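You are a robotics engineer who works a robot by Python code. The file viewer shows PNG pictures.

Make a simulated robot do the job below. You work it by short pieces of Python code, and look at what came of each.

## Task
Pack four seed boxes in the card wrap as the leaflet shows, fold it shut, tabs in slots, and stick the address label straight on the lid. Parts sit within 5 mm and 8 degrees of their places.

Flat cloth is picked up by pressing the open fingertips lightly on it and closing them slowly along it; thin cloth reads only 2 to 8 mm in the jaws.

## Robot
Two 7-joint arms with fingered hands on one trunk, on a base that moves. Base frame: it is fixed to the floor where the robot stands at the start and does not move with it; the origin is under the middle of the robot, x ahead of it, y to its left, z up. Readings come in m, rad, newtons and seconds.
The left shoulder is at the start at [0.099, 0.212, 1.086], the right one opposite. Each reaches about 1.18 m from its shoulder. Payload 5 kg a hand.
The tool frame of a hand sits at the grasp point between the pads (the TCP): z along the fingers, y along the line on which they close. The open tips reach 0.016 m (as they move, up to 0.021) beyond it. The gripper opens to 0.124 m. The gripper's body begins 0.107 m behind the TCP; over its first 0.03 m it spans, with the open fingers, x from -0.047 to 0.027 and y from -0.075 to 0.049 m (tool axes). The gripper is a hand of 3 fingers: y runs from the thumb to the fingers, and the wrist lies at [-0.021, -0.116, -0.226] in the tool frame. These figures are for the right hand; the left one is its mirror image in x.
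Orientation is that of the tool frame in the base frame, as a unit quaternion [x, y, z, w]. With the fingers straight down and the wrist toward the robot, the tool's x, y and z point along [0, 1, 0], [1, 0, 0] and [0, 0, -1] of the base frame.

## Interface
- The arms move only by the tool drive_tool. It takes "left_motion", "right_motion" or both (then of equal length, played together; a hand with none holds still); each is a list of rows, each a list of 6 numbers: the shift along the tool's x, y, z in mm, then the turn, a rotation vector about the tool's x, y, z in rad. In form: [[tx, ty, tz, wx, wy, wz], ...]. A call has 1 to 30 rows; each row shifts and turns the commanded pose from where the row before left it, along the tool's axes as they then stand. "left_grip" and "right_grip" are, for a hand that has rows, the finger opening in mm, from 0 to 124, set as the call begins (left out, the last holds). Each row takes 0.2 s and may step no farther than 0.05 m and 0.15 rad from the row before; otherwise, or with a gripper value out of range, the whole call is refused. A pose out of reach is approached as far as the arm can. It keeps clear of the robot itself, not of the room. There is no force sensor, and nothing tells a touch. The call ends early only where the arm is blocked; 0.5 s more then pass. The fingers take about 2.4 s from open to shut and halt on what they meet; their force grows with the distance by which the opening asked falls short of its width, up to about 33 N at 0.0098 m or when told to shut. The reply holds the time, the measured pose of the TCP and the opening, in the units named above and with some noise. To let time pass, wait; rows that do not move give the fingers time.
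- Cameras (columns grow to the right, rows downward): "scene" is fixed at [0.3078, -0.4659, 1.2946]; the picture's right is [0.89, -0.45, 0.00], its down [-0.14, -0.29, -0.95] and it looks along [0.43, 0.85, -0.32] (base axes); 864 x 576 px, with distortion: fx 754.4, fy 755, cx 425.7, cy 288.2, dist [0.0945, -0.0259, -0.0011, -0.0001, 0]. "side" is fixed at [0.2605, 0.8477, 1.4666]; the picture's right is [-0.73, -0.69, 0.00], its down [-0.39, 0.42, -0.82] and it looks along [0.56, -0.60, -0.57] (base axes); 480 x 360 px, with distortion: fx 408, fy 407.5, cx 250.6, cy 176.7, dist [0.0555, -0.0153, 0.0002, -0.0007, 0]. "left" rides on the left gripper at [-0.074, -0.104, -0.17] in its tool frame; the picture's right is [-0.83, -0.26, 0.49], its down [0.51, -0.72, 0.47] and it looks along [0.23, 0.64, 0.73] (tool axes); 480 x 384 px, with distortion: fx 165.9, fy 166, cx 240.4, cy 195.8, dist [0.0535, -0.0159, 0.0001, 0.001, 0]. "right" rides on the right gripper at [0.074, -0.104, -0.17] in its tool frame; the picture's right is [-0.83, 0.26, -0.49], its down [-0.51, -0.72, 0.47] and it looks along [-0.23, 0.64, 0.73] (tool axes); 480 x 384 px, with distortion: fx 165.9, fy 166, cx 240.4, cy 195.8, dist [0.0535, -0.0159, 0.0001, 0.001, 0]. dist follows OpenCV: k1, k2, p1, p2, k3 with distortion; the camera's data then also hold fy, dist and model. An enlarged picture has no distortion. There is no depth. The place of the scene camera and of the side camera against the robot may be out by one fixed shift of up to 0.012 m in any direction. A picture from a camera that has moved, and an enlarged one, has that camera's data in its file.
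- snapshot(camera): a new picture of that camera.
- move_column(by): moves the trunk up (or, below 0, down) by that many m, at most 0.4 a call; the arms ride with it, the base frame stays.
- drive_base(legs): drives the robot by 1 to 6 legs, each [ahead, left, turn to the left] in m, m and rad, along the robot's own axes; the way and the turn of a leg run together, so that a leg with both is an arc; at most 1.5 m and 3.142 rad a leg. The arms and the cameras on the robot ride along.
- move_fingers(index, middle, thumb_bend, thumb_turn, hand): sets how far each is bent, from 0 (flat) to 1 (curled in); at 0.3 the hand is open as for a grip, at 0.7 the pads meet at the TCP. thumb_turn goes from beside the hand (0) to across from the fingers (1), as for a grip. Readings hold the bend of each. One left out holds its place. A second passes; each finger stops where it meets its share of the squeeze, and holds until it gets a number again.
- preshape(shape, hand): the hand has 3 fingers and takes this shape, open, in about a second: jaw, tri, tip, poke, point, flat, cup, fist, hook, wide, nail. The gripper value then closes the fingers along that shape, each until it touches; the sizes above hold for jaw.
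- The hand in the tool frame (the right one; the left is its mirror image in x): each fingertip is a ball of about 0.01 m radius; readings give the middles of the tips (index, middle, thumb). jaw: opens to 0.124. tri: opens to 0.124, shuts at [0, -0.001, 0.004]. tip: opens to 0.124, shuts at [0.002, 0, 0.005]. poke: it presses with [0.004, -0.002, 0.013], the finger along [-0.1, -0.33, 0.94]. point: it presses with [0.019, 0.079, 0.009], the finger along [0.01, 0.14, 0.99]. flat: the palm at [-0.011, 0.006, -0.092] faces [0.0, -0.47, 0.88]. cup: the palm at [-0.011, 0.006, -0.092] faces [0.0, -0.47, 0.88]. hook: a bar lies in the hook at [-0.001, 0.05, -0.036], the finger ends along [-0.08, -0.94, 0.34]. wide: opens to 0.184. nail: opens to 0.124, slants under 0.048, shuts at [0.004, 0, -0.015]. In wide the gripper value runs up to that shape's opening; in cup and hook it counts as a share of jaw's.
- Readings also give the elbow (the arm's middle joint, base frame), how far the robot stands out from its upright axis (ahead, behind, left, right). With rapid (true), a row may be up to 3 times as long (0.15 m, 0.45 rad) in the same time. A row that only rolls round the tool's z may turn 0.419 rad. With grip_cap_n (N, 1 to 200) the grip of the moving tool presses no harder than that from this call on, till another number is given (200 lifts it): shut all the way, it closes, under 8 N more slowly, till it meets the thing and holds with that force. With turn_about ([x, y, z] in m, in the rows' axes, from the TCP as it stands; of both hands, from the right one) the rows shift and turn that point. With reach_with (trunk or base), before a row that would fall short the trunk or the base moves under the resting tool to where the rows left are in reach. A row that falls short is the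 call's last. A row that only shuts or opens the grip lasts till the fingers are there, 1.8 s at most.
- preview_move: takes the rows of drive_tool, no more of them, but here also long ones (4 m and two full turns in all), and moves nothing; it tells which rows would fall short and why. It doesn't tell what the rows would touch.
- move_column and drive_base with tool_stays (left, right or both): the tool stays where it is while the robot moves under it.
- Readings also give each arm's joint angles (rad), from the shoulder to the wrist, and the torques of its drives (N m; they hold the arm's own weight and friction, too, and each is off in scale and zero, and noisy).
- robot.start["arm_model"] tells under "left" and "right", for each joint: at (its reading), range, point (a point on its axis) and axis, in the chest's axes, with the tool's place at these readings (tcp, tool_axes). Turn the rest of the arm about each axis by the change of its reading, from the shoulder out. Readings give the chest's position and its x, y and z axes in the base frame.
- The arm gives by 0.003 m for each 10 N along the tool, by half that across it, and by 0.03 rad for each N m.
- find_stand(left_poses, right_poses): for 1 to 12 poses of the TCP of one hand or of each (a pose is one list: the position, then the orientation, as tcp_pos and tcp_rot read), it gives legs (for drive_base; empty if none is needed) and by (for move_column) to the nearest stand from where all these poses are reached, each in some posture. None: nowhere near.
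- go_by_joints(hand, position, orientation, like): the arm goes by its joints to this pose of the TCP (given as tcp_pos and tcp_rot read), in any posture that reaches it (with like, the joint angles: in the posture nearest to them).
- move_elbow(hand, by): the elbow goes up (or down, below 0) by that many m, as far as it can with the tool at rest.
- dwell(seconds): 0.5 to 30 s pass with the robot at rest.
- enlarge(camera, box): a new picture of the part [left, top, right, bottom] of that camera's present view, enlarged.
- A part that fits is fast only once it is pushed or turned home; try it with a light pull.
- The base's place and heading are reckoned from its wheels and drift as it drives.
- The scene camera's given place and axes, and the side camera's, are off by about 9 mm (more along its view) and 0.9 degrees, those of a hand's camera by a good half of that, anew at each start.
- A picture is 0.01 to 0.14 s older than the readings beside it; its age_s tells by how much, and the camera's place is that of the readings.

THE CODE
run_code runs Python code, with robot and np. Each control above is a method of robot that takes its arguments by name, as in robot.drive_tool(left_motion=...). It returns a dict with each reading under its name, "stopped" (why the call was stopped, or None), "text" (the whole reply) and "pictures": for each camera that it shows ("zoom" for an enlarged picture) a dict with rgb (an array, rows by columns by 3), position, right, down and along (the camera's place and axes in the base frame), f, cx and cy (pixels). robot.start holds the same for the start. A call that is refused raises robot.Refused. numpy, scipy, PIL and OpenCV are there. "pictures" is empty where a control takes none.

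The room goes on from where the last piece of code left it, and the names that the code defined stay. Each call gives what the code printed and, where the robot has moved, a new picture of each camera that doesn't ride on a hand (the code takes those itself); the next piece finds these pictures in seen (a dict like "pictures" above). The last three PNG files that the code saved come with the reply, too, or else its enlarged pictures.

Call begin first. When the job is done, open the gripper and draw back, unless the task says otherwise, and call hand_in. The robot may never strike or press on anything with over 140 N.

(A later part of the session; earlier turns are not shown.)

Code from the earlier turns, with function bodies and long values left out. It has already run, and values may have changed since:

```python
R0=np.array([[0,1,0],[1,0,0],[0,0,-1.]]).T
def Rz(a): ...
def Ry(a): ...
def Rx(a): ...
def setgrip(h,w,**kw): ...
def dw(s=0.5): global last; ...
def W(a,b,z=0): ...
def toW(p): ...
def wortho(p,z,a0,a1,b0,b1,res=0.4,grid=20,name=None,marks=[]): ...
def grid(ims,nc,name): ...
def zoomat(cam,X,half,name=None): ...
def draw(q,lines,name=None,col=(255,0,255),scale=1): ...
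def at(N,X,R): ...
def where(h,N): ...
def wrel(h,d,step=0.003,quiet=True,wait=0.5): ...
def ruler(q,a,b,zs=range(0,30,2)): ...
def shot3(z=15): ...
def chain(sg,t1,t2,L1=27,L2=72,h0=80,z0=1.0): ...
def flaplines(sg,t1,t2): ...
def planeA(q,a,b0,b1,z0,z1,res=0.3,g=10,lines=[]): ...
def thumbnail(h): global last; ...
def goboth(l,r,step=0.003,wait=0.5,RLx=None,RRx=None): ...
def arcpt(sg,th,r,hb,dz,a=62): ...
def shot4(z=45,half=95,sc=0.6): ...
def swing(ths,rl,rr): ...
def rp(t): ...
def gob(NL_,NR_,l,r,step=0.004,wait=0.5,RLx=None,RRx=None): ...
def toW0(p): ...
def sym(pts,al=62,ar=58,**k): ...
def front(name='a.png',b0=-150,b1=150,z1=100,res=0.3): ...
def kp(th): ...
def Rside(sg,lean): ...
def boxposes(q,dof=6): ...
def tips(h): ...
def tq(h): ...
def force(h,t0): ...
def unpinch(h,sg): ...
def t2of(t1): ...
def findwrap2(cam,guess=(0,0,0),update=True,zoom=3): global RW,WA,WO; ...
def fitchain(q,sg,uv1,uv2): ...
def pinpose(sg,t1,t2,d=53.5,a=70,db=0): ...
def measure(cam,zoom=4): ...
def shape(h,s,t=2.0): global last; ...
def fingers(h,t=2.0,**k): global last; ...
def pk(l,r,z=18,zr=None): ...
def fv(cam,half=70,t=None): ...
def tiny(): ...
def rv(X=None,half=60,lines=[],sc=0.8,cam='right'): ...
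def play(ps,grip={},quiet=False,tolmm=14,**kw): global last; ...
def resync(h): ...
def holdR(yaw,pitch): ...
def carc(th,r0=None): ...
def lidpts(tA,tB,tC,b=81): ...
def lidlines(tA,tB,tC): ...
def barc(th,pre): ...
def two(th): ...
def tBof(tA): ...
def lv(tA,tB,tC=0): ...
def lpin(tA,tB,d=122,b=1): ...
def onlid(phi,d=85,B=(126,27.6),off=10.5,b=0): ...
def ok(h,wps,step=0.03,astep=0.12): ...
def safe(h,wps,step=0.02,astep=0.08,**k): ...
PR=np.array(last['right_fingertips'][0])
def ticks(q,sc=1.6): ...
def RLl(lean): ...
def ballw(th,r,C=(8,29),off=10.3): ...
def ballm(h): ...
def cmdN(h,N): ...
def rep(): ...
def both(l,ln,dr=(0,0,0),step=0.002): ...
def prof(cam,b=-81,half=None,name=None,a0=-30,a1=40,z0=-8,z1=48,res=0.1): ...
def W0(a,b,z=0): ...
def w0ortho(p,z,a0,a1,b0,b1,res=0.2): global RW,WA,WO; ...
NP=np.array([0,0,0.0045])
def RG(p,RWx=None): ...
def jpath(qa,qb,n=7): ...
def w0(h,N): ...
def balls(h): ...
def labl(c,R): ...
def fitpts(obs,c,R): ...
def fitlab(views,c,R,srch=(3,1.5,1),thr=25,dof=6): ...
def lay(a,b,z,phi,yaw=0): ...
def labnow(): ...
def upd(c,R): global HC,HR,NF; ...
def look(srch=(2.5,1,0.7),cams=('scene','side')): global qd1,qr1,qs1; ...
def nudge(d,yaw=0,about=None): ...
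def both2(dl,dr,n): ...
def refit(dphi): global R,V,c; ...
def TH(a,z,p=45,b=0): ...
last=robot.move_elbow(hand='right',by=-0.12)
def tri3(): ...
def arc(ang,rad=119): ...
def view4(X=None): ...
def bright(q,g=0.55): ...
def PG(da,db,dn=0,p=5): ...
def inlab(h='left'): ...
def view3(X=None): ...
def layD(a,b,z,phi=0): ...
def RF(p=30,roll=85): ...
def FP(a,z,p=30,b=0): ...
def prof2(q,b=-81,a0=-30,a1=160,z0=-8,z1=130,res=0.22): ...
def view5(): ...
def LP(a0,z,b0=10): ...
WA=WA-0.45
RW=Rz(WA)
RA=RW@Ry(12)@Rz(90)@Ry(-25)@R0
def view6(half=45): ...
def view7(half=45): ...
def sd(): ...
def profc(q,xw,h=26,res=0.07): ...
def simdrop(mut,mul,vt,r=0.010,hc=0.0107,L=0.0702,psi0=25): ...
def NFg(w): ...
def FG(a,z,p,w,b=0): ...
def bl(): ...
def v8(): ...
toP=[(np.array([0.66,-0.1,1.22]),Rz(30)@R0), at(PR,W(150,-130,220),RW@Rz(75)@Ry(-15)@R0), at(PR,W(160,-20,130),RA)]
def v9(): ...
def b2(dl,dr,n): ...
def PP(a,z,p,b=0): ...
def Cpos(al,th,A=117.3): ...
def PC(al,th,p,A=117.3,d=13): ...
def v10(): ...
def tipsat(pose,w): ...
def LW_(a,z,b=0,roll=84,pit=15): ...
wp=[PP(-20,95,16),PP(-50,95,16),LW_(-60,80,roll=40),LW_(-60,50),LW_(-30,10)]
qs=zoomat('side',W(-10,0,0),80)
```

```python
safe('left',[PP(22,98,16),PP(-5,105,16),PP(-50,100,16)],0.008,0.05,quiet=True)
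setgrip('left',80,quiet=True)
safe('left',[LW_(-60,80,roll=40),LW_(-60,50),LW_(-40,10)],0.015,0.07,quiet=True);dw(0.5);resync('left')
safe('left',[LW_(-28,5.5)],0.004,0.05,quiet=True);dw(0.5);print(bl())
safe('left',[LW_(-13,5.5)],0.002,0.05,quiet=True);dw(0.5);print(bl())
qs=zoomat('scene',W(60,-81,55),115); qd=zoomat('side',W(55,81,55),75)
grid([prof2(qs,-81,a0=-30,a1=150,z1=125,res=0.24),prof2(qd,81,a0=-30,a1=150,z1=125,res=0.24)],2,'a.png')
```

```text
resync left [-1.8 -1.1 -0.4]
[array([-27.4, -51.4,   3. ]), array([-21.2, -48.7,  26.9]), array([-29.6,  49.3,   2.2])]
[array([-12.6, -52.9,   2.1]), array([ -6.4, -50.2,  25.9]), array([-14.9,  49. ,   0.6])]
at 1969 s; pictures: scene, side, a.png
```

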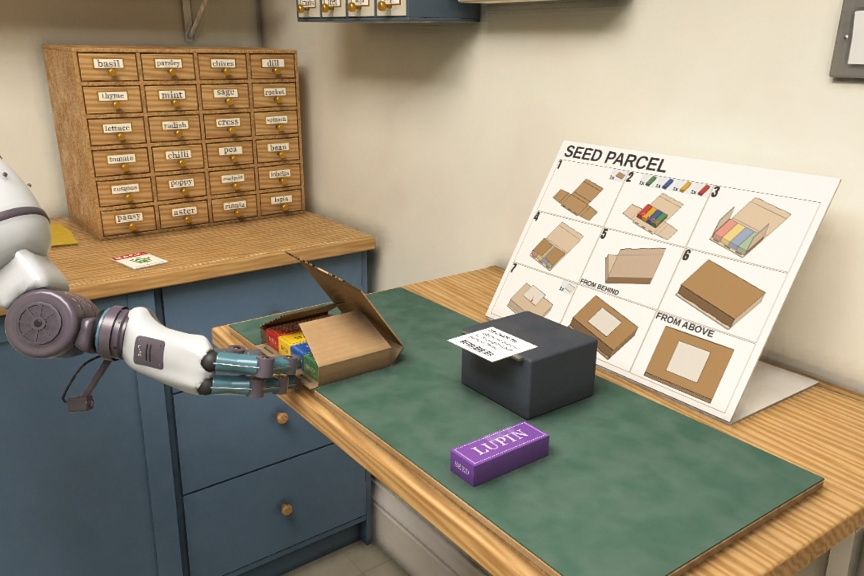

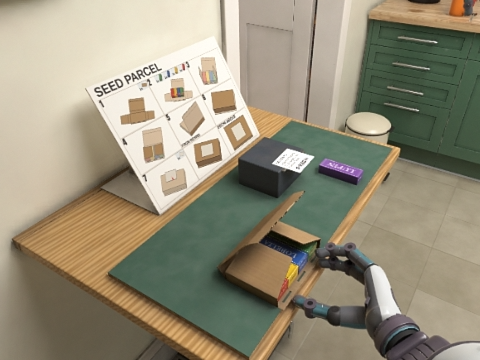

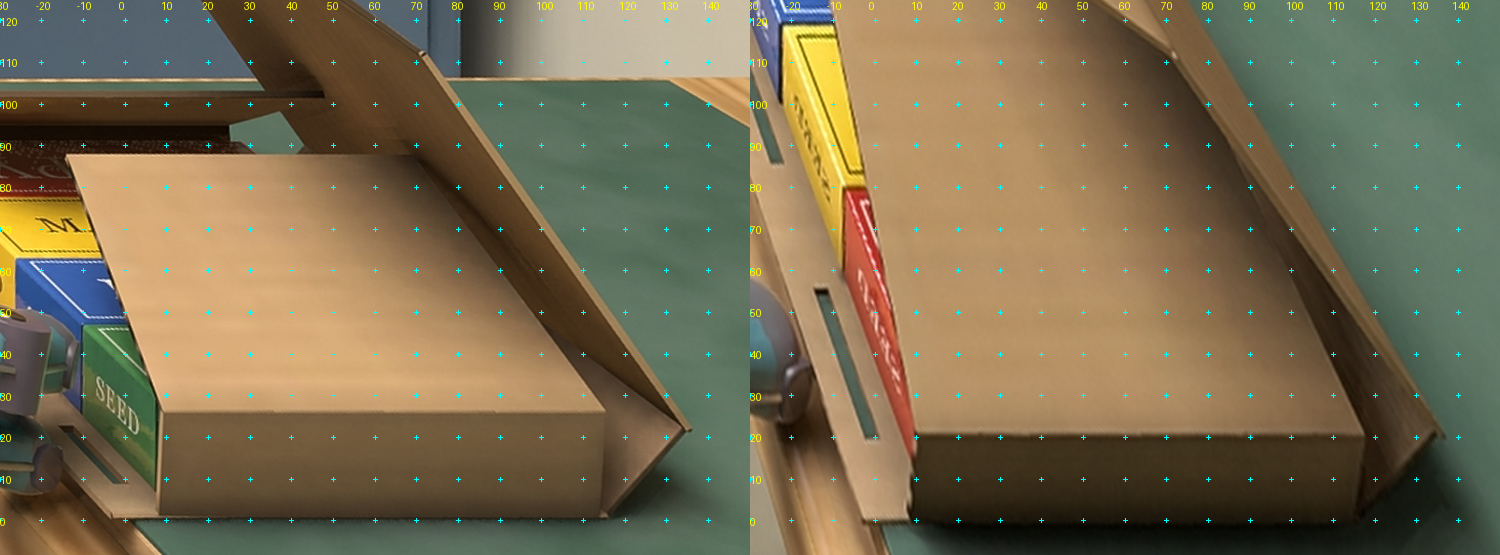

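```python
safe('left',[LW_(-11.6,5.5)],0.001,0.05,quiet=True)
safe('right',toP,0.03,0.1,quiet=True);resync('right');dw(0.5)
def RL(al,th,s,A=117.5,b=-15,off=10.75):
    al=np.radians(al);th=np.radians(th);B=np.array([A+28*np.cos(al),1.2+28*np.sin(al)]);P_=B+s*np.array([-np.cos(th),np.sin(th)])+off*np.array([np.sin(th),np.cos(th)])
    return at(PR,W(P_[0],b,P_[1]),RA)
safe('right',[RL(47,55,70,off=28),RL(47,55,70,off=12)],0.006,0.05,quiet=True)
safe('right',[RL(49,48,68),RL(51,41,66),RL(54,33,65),RL(56,26,64),RL(58,21,64)],0.003,0.05,quiet=True);dw(0.5)
print(where('right',PR),bl())
qd=zoomat('side',W(65,81,35),70)
grid([prof2(qd,81,a0=-20,a1=150,z0=-5,z1=90,res=0.2),rv(W(70,-50,35),85,[],1.25,'right')],2,'a.png')
```

```text
resync right [0.  0.6 2.4]
[ 76.4 -14.2  57.7] [array([-11.1, -52. ,   3.5]), array([ -4.8, -50.7,  26.4]), array([-13.5,  48.7,   1.8])]
at 1984 s; pictures: scene, side, a.png
```

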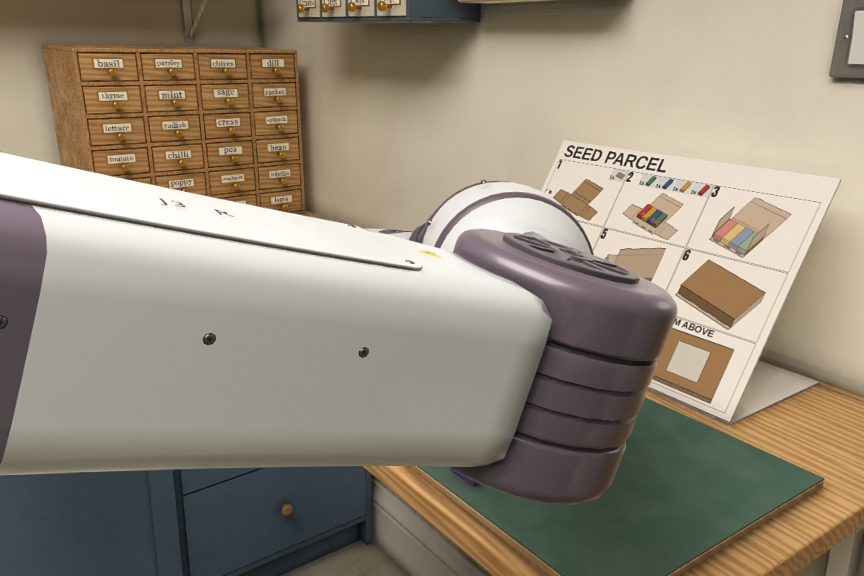

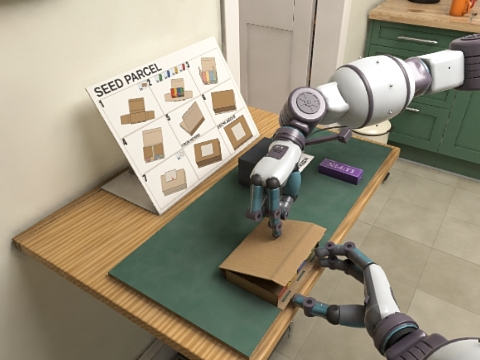

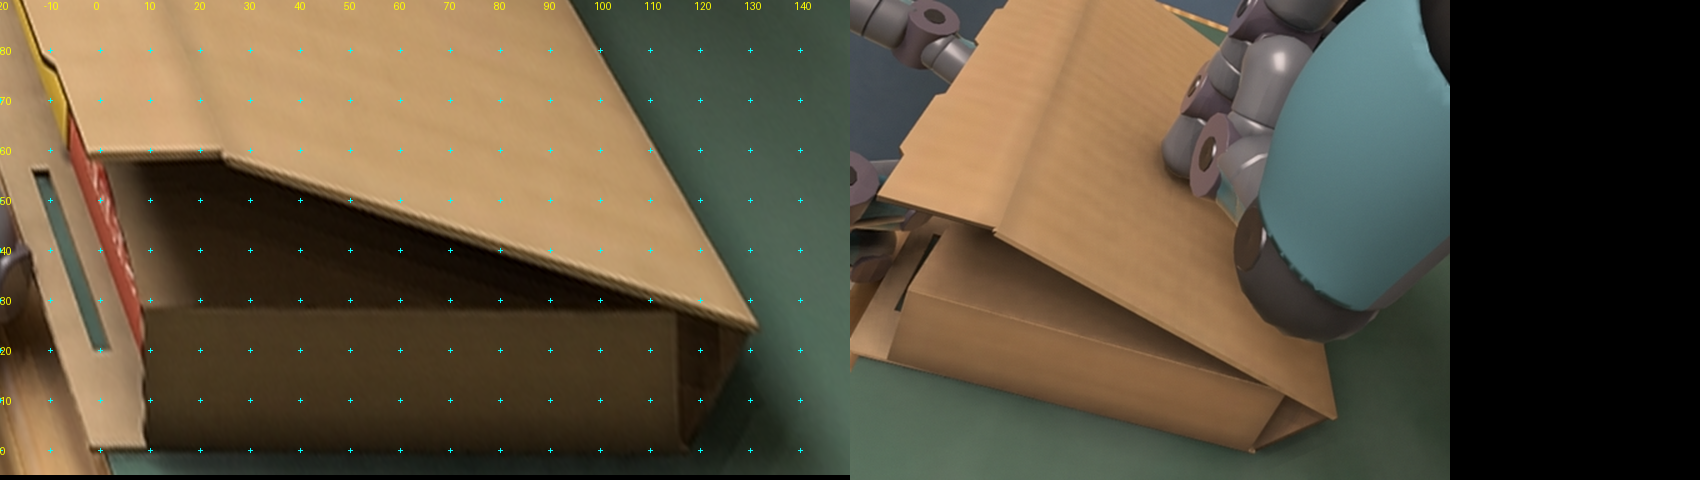

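```python
def TH2(a,z,p,w,b=0): return at(np.array([0,-0.0107-w/2000,0.003]),W(a,b,z),RG(p,RW))
print(tipsat(TH2(-12,4,36,68),68))
wp=[LW_(-45,10),LW_(-75,40),LW_(-75,55,roll=40,pit=25),TH2(-85,15,36,80)]
safe('left',wp,0.015,0.07,quiet=True)
setgrip('left',68,quiet=True);dw(0.5);resync('left')
safe('left',[TH2(-45,8,36,68),TH2(-22,5,36,68)],0.005,0.05,quiet=True);dw(0.5);print(bl())
grid([draw(zoomat('side',W(20,0,40),70),[],scale=1.4),rv(W(10,0,25),75,[],1.4,'left')],2,'a.png')
```

```text
([array([41.4, -8.5, 74.9]), array([41.4, 16.3, 74.9]), array([-12.,   0.,   4.])], array([-239.,   21.,   81.]), array([-187.,  -74.,   58.]))
resync left [ 1.5 -0.6  0.5]
[array([30.1, -6.9, 75.1]), array([30.3, 18.2, 75.4]), array([-22.8,   1.7,   4.9])]
at 1996 s; pictures: scene, side, a.png
```

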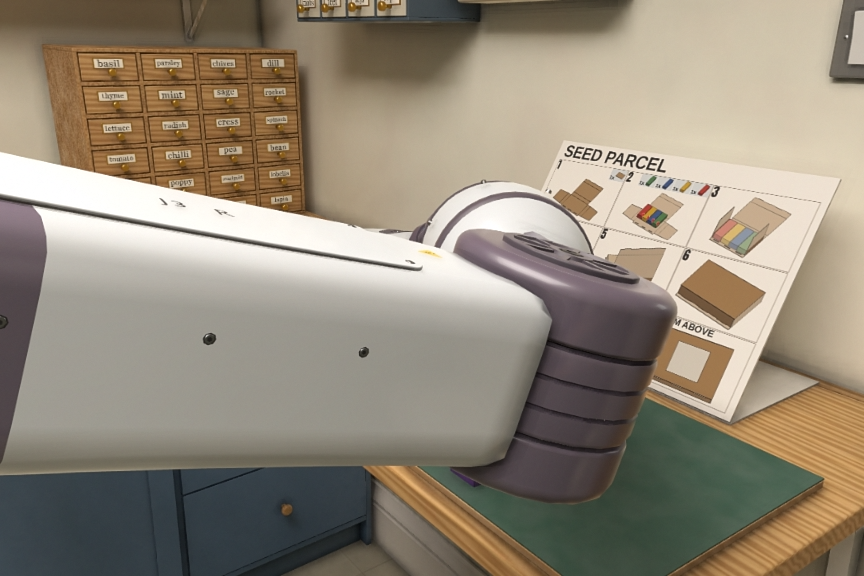

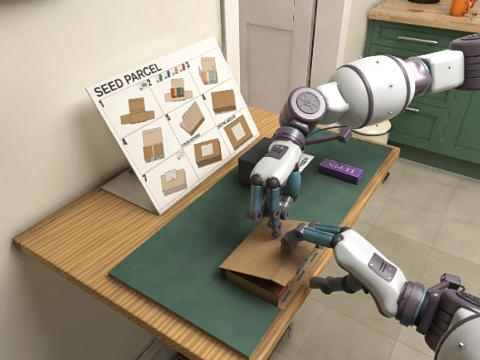

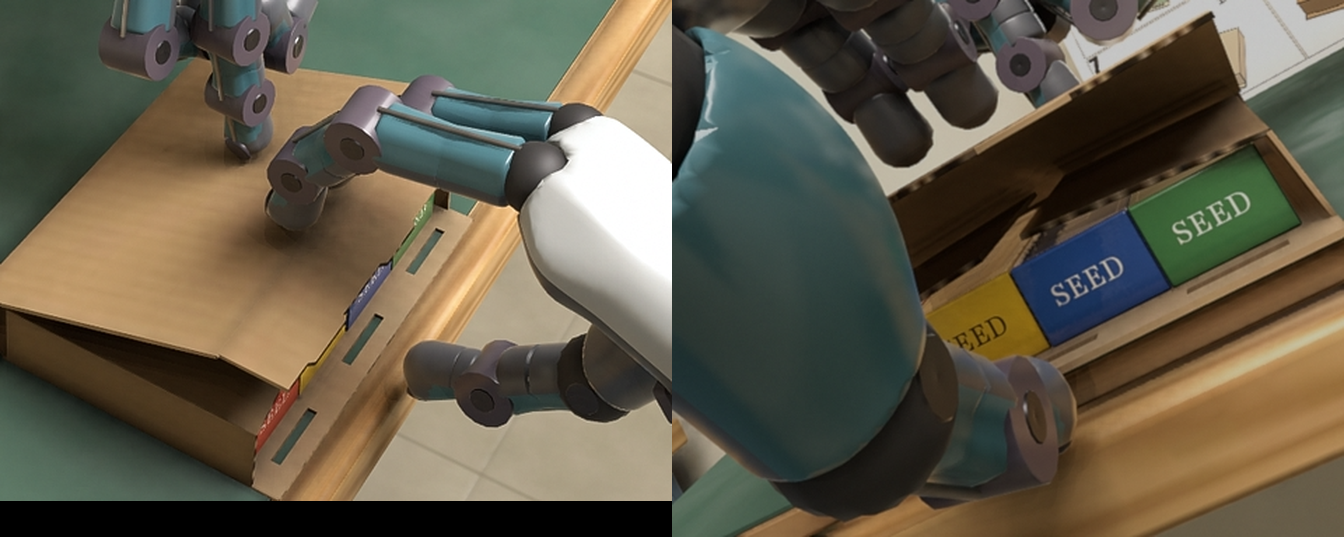

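```python
t0l=tq('left')
safe('left',[TH2(-11,4.5,36,68)],0.002,0.05,quiet=True);dw(0.5);print(bl(),force('left',t0l))
def RB(al,psi,A=117.3,b=0,off=10.75):
    al=np.radians(al);ps=np.radians(psi);P_=np.array([A+28*np.cos(al),1.2+28*np.sin(al)])+off*np.array([np.cos(ps),np.sin(ps)])
    return at(PR,W(P_[0],b,P_[1]),RA)
safe('right',[at(PR,W(82,-15,75),RA),at(PR,W(125,-8,62),RA),at(PR,W(152,0,45),RA),RB(55,15,off=18)],0.005,0.05,quiet=True);dw(0.5)
t0r=tq('right');print(where('right',PR))
safe('right',[RB(58,15),RB(66,17),RB(75,20)],0.002,0.05,quiet=True);dw(0.5)
print(where('right',PR),force('right',t0r),bl())
def v11():
    qd=zoomat('side',W(60,81,30),72)
    grid([prof2(qd,81,a0=-30,a1=140,z0=-5,z1=75,res=0.18),rv(W(70,-60,25),90,[],1.15,'right')],2,'a.png')
v11()
```

```text
[array([41.8, -8.2, 74.9]), array([42. , 16.9, 75.1]), array([-11.3,   0.2,   4.8])] [-0.3 -1.1 -0.3]
[149.9   0.3  29.6]
[135.5   1.   31.1] [ 0.5 -1.8  1.2] [array([41.5, -8.2, 75.1]), array([41.7, 16.9, 75.3]), array([-11.8,   0.4,   3. ])]
at 2007 s; pictures: scene, side, a.png
```

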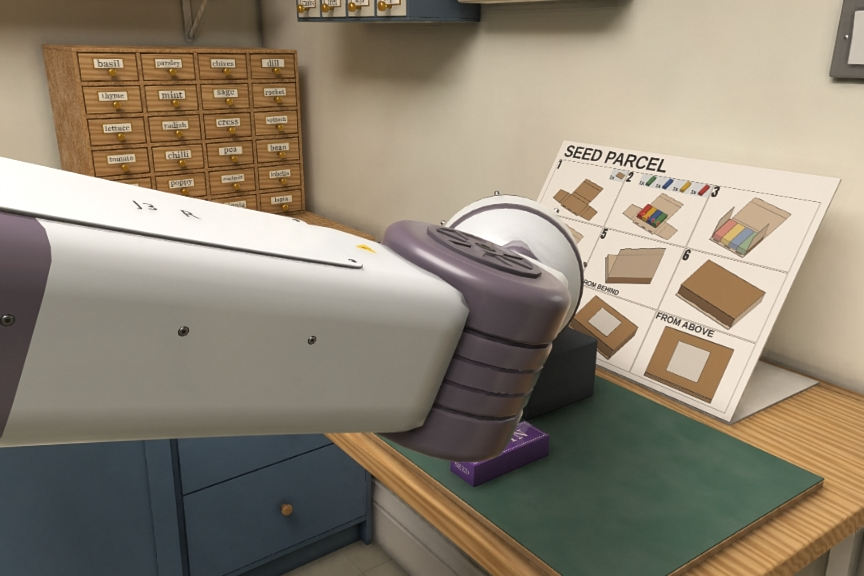

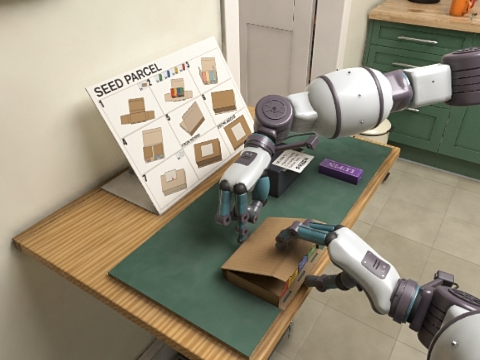

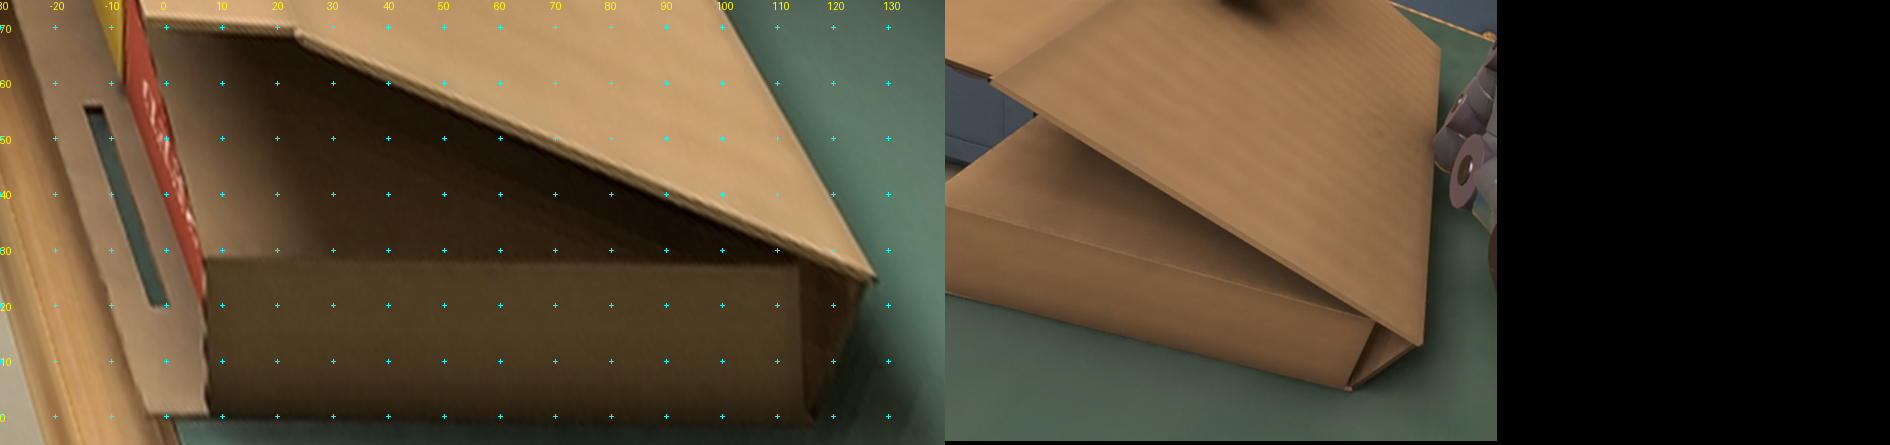

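```python
for a_,z_ in [(131,32.6),(127,33.4),(124.5,33.7)]:
    safe('right',[at(PR,W(a_,0,z_),RA)],0.0015,0.05,quiet=True);dw(0.5);print(where('right',PR),force('right',t0r),bl()[2])
def v11():
    qd=zoomat('side',W(60,81,30),72)
    grid([prof2(qd,81,a0=-30,a1=140,z0=-5,z1=70,res=0.2),rv(W(70,-60,25),90,[],1.15,'right')],2,'a.png')
v11()
```

```text
[131.5   2.5  33.9] [ 1.1 -1.8  0.5] [-10.8   0.6   5.1]
[128.3   0.9  33.4] [ 1.3 -1.6  0.1] [-10.6   1.    2.8]
[125.2   1.9  34.6] [ 2.6 -1.5  0.5] [-10.8   1.1   2.8]
at 2012 s; pictures: scene, side, a.png
```

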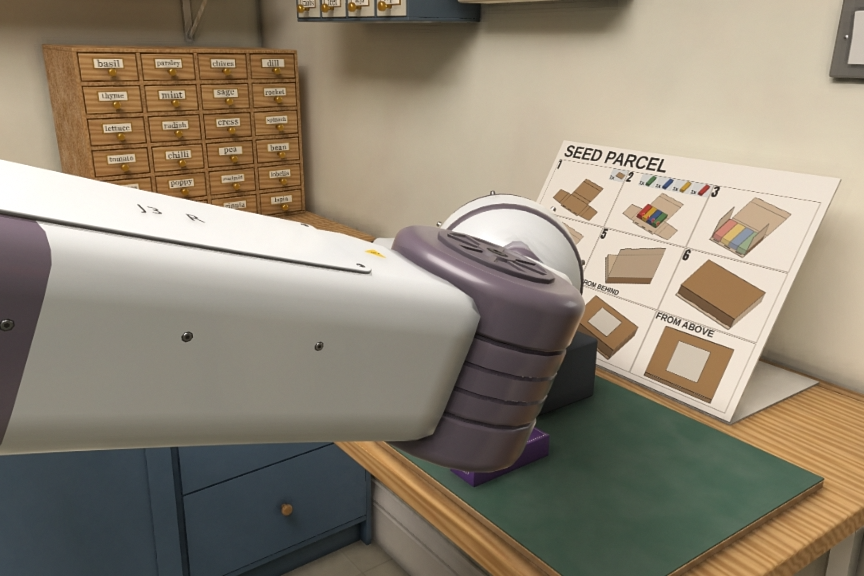

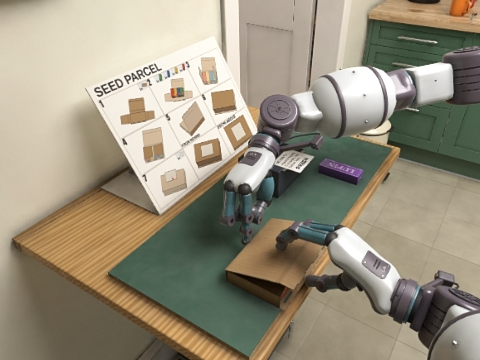

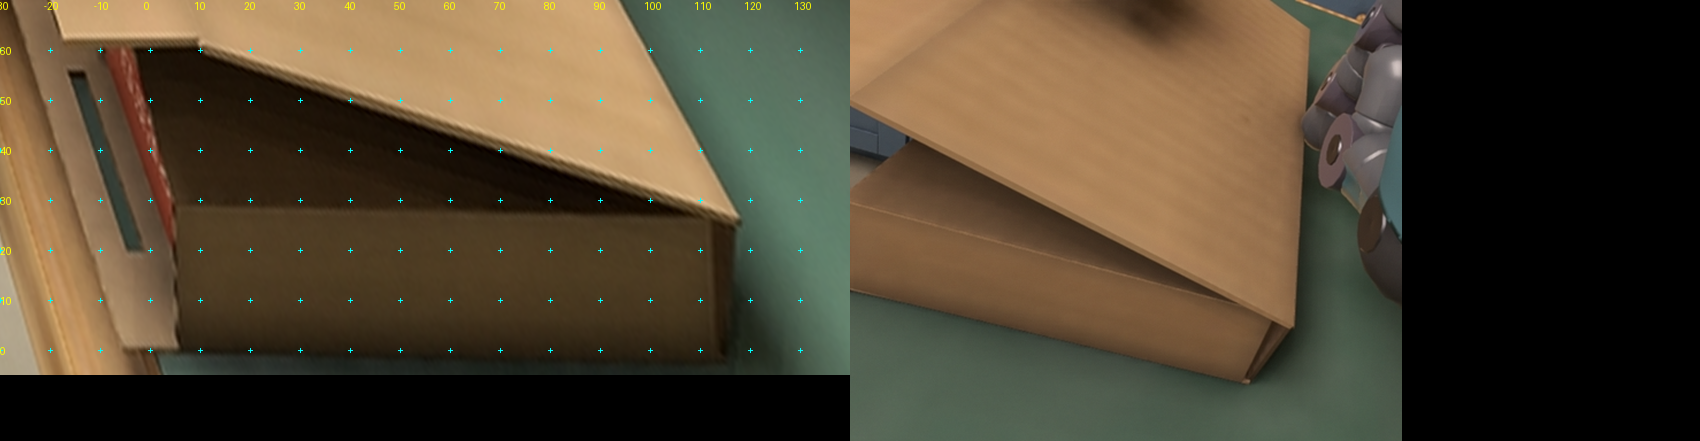

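```python
for a_,b_,z_ in [(122.5,-1.2,33.9),(121,-2.2,34),(119.6,-3,34),(118.4,-3.4,34)]:
    safe('right',[at(PR,W(a_,b_,z_),RA)],0.001,0.05,quiet=True);dw(0.5);f=force('right',t0r);print(where('right',PR),f,bl()[2])
    if f[0]>5: break
v11()
```

```text
[123.5   1.1  33.7] [ 2.3 -0.9  0.5] [-11.7   1.    3.8]
[122.3  -2.2  34.6] [ 1.3 -2.8  1.6] [-11.7   0.9   3.8]
[121.1  -2.8  34.7] [ 4.1 -1.1  0.9] [-10.8  -0.2   3.7]
[120.9  -3.9  34.3] [ 2.6 -1.1  2.1] [-11.5   0.    3.3]
at 2018 s; pictures: scene, side, a.png
```

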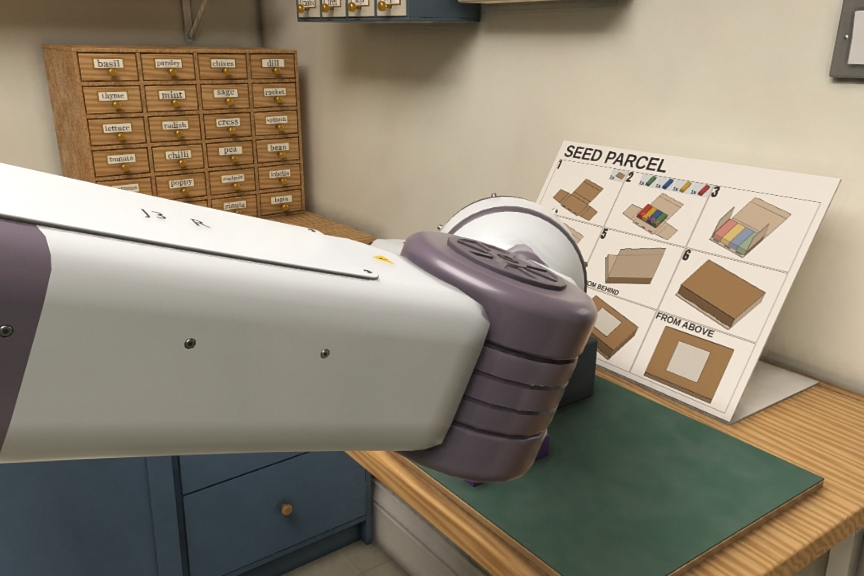

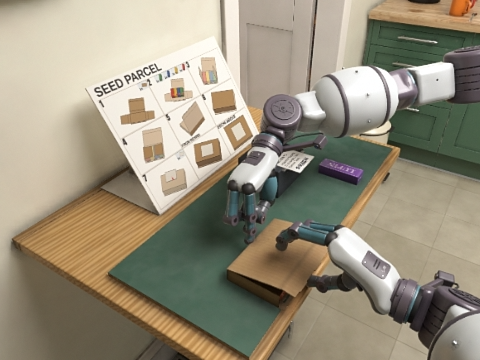

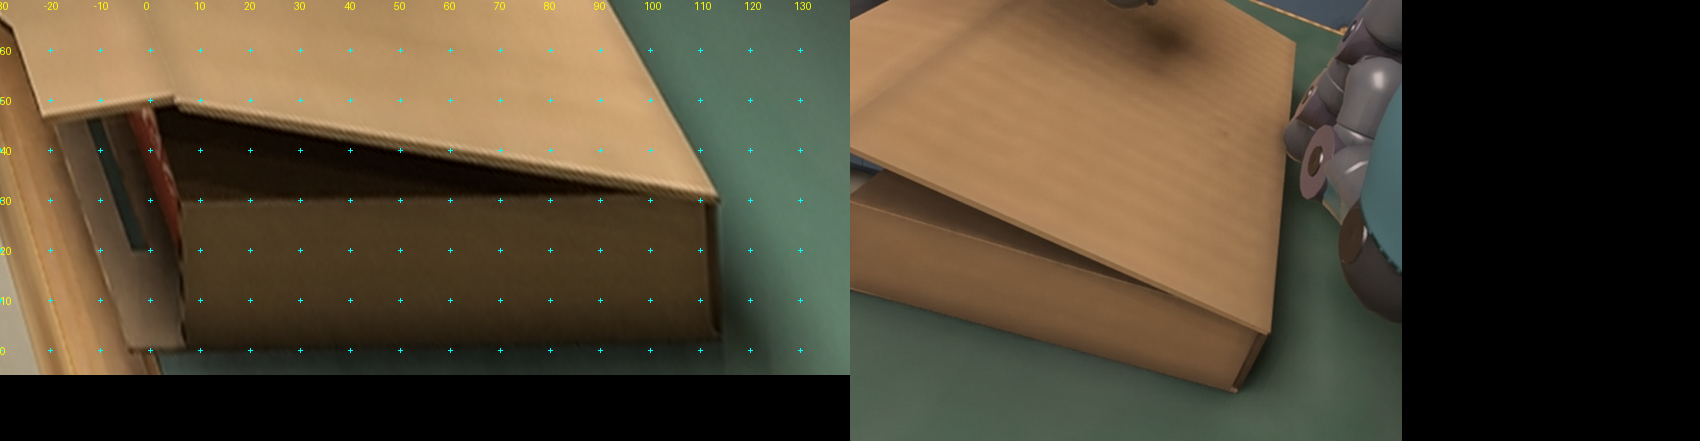

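```python
for a_,b_,z_ in [(117.3,-3.2,34),(116.2,-3,34)]:
    safe('right',[at(PR,W(a_,b_,z_),RA)],0.001,0.05,quiet=True);dw(0.5);f=force('right',t0r);print(where('right',PR),f,bl()[2],force('left',t0l))
    if f[0]>5.5: break
qd=zoomat('side',W(60,81,30),72);q2=zoomat('side',W(112,81,16),25)
grid([prof2(qd,81,a0=-30,a1=140,z0=-5,z1=70,res=0.3),prof2(q2,81,a0=90,a1=130,z0=-5,z1=40,res=0.09),rv(W(0,-10,8),45,[],1.15,'left')],3,'a.png')
```

```text
[119.   -2.9  35. ] [ 4.  -0.5  1.4] [-13.5   0.3   2.6] [-4.6 -1.  -0.7]
[118.9  -2.6  35.7] [ 3.8 -2.4  2.1] [-13.8   0.3   3.7] [-5.  -1.1 -0.5]
at 2021 s; pictures: scene, side, a.png
```

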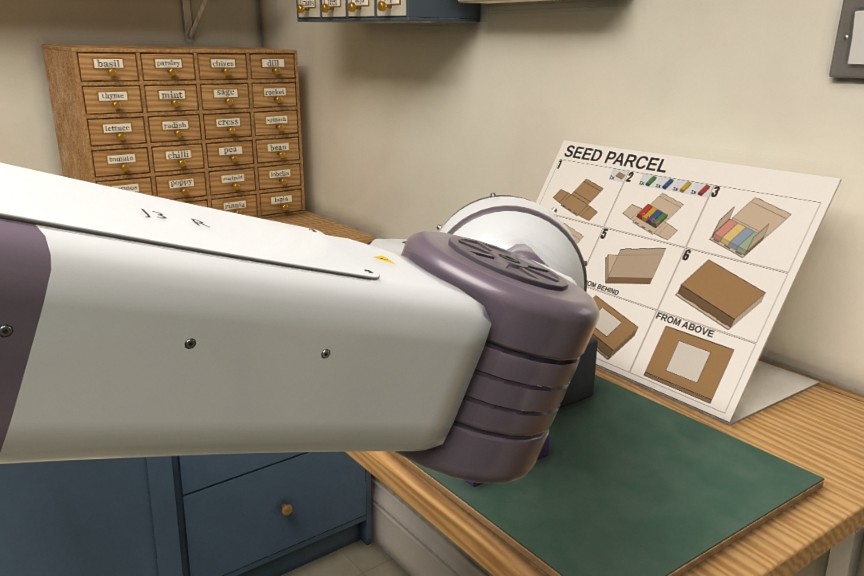

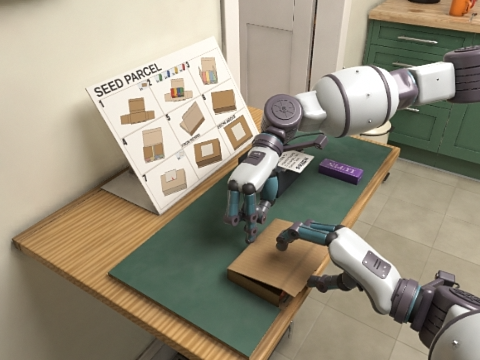

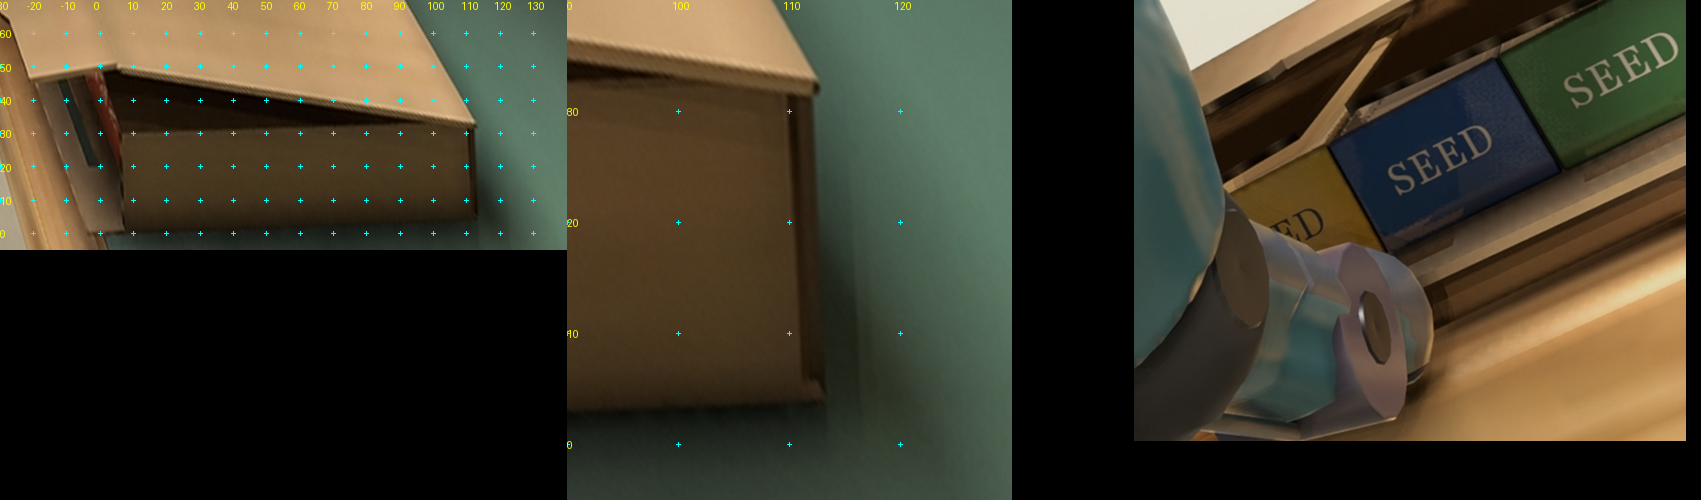

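```python
safe('right',[at(PR,W(120.5,-2,33.8),RA)],0.001,0.05,quiet=True);dw(0.5);print(where('right',PR),force('right',t0r),bl()[2])
b2([4,0,0],[4,0.5,0],5);print(bl()[2])
v11()
```

```text
[121.9  -1.6  34.5] [ 3.3 -1.   1.3] [-12.    0.7   4.4]
[ 5.6  0.  23.6] [125.5  -1.1  34.7] [ 2.6 -1.   1.5]
[-8.1  0.1  4.1]
at 2025 s; pictures: scene, side, a.png
```

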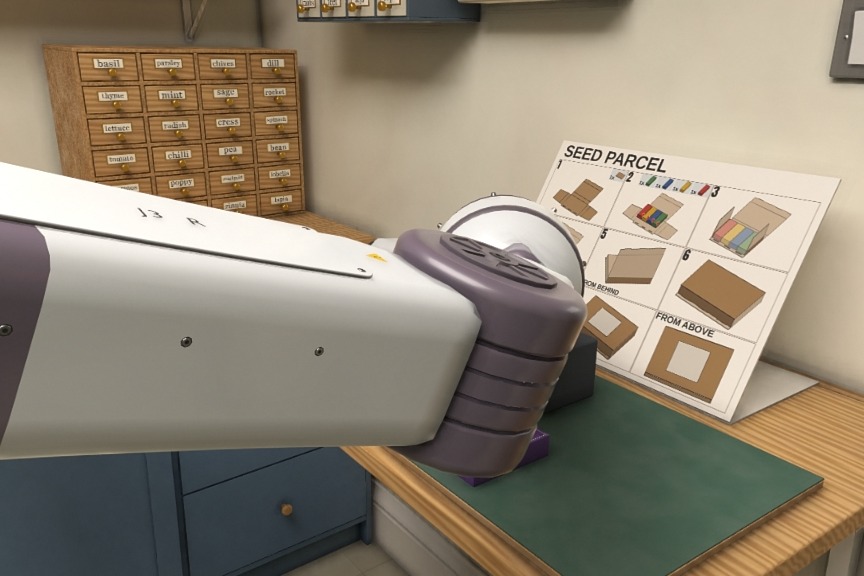

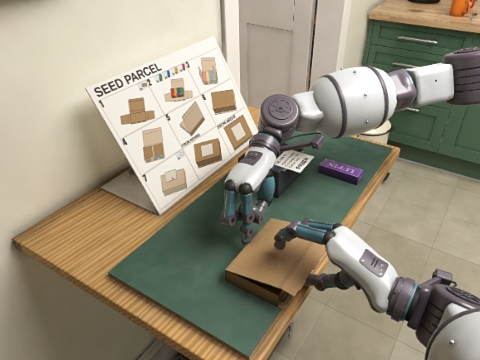

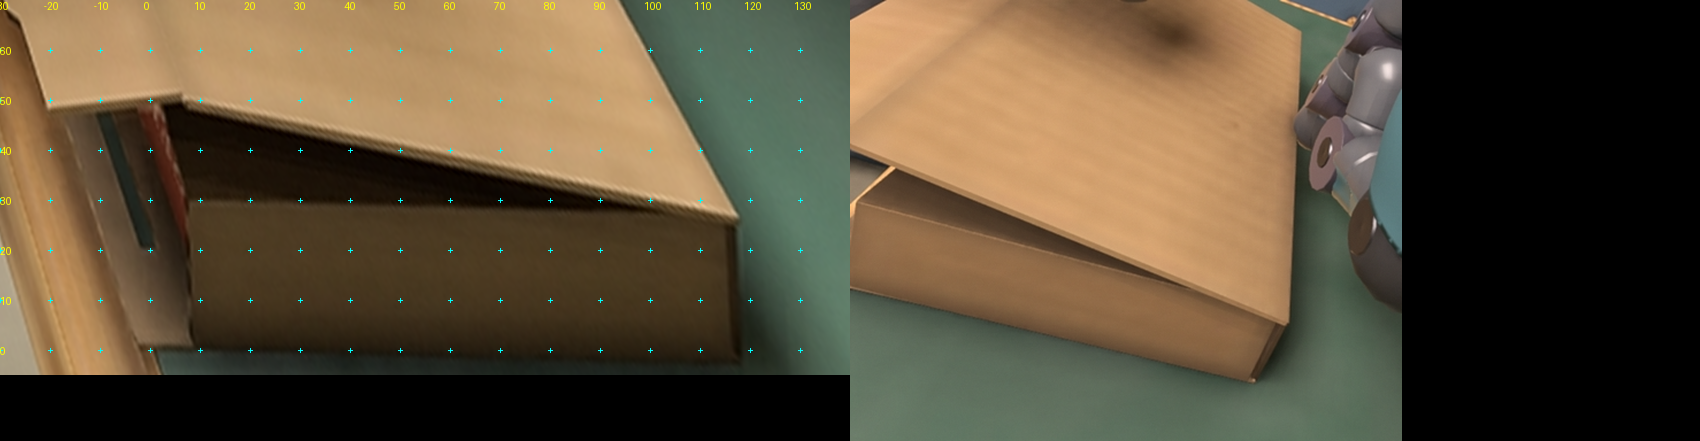

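```python
for a_,z_ in [(123,36),(121.3,37.4),(119.6,37.8)]:
    safe('right',[at(PR,W(a_,-1.5,z_),RA)],0.001,0.05,quiet=True);dw(0.5);f=force('right',t0r);print(where('right',PR),f,bl()[2])
for i in range(4):
    if f[2]>8: break
    wrel('right',[0,0,-1],wait=0.5);f=force('right',t0r);print(where('right',PR),f)
safe('left',[TH2(-20,6,36,68)],0.002,0.05,quiet=True);dw(0.5)
qd=zoomat('side',W(60,81,30),72);qr=zoomat('right',W(55,-81,25),85)
grid([prof2(qd,81,a0=-30,a1=140,z0=-5,z1=70,res=0.2),prof2(qr,-81,a0=-30,a1=140,z0=-5,z1=70,res=0.2)],2,'a.png')
```

```text
[123.9   0.   34.8] [ 3.1 -2.3  0.7] [-7.9  0.1  4.1]
[122.2  -1.6  36.3] [ 2.  -1.8  1.4] [-7.9  0.1  4.1]
[122.6  -1.8  37.2] [ 4.1  0.5 -0.1] [-7.9  0.   3.9]
[121.4  -2.1  37. ] [ 4.8 -1.3  3. ]
[121.4  -2.   37. ] [ 4.4 -0.9  2.7]
[120.5  -1.3  36.2] [ 5.1 -0.6  3.6]
[121.   -2.9  35.3] [5.8 0.2 6.4]
at 2035 s; pictures: scene, side, a.png
```

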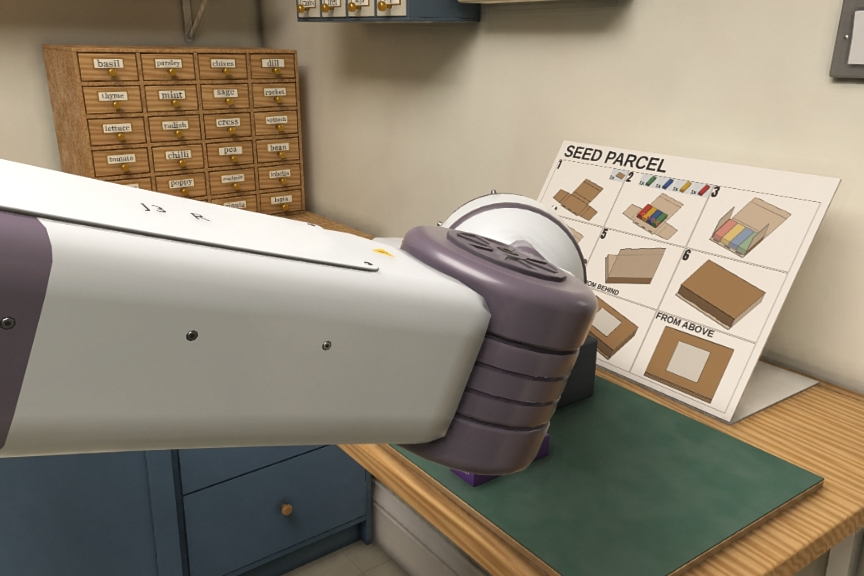

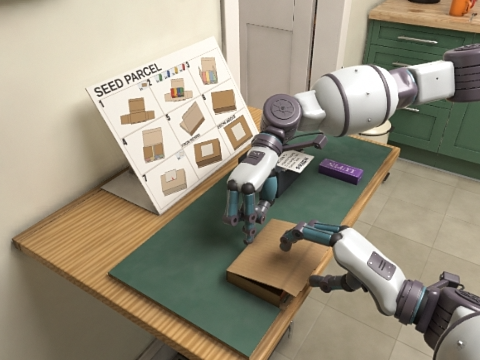

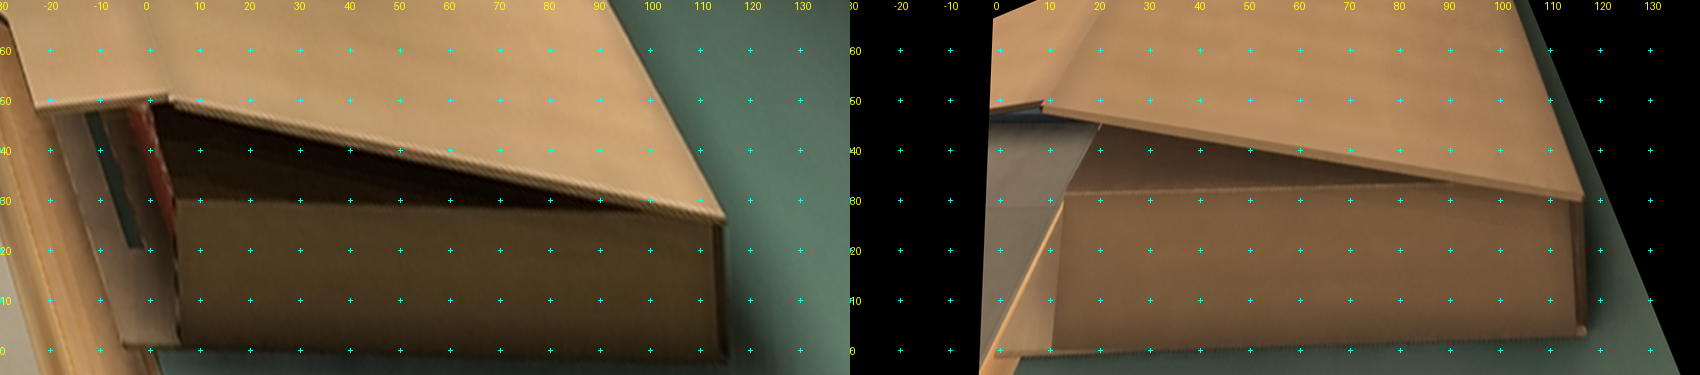

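```python
print(force('right',t0r),where('right',PR))
safe('left',[TH2(-45,12,36,68),TH2(-70,35,38,68)],0.006,0.05,quiet=True)
setgrip('left',21,quiet=True);dw(0.5)
WO=W(-3.2,-0.6,0);WA=WA+1.7;RW=Rz(WA);print(WO,WA)
safe('left',[TH(-50,78,44),TH(-9,72,50)],0.008,0.05,quiet=True);dw(0.5);resync('left')
safe('left',[TH(-8,55,50),TH(-8.5,38,50),TH(-9,29,50)],0.003,0.05,quiet=True);dw(0.5)
print(bl(),force('right',t0r),where('right',PR))
view6()
```

```text
[ 1.3 -1.8  5.7] [119.7  -1.7  36. ]
[0.5354 0.4094 0.8912] 11.5
NOT MOVED left hand would fall short: row 3, 4 (row 3: joint 4 at its end (1 is at the shoulder); short by 0.006 m and 0.035 rad; another posture of the arm reaches the last pose; with reach_with the robot looks for a place from which the rows are in reach)
Traceback (most recent call last):
  File "code265", line 5, in <module>
    safe('left',[TH(-50,78,44),TH(-9,72,50)],0.008,0.05,quiet=True);dw(0.5);resync('left')
    ~~~~^^^^^^^^^^^^^^^^^^^^^^^^^^^^^^^^^^^^^^^^^^^^^^^^^^^^^^^^^^^
  File "code104", line 4, in safe
    if not t.startswith('every'): print('NOT MOVED',t[:400]);raise RuntimeError('preview')
                                                             ^^^^^^^^^^^^^^^^^^^^^^^^^^^^^
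RuntimeError: preview
at 2040 s; pictures: scene, side
```

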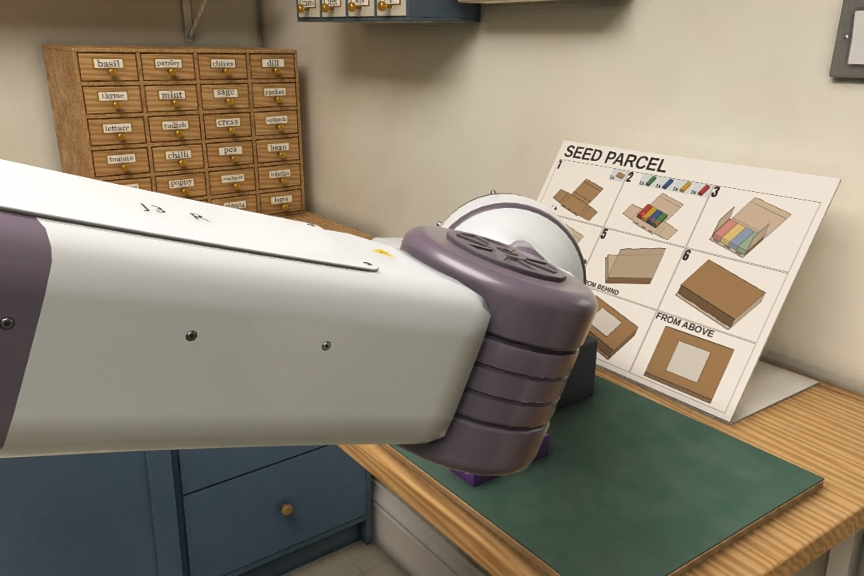

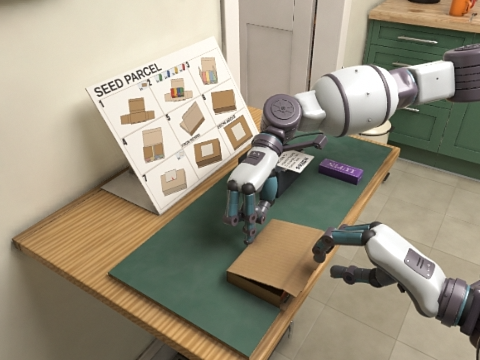

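```python
wp=[TH(-48,60,34),TH(-40,72,33),TH(-9,70,38)]
print(ok('left',wp+[TH(-8,55,43),TH(-8.5,38,48),TH(-9,29,50)],0.008,0.05))
safe('left',wp,0.008,0.05,quiet=True);dw(0.5);resync('left')
safe('left',[TH(-8,55,43),TH(-8.5,38,48),TH(-9,29,50)],0.003,0.05,quiet=True);dw(0.5)
print(bl(),force('right',t0r),where('right',PR),last['left_joint angles'])
view6()
```

```text
every row is in reach
resync left [-0.2 -0.5  0.8]
[array([22.1, -7.8, 55.4]), array([22.4, 16.5, 55.6]), array([-12.3,   0.8,  28.8])] [ 1.1 -0.8  2.5] [122.3  -3.1  35.1] [0.374, 1.592, -0.766, 2.428, 2.538, 1.155, -1.115]
at 2048 s; pictures: scene, side, a.png
```

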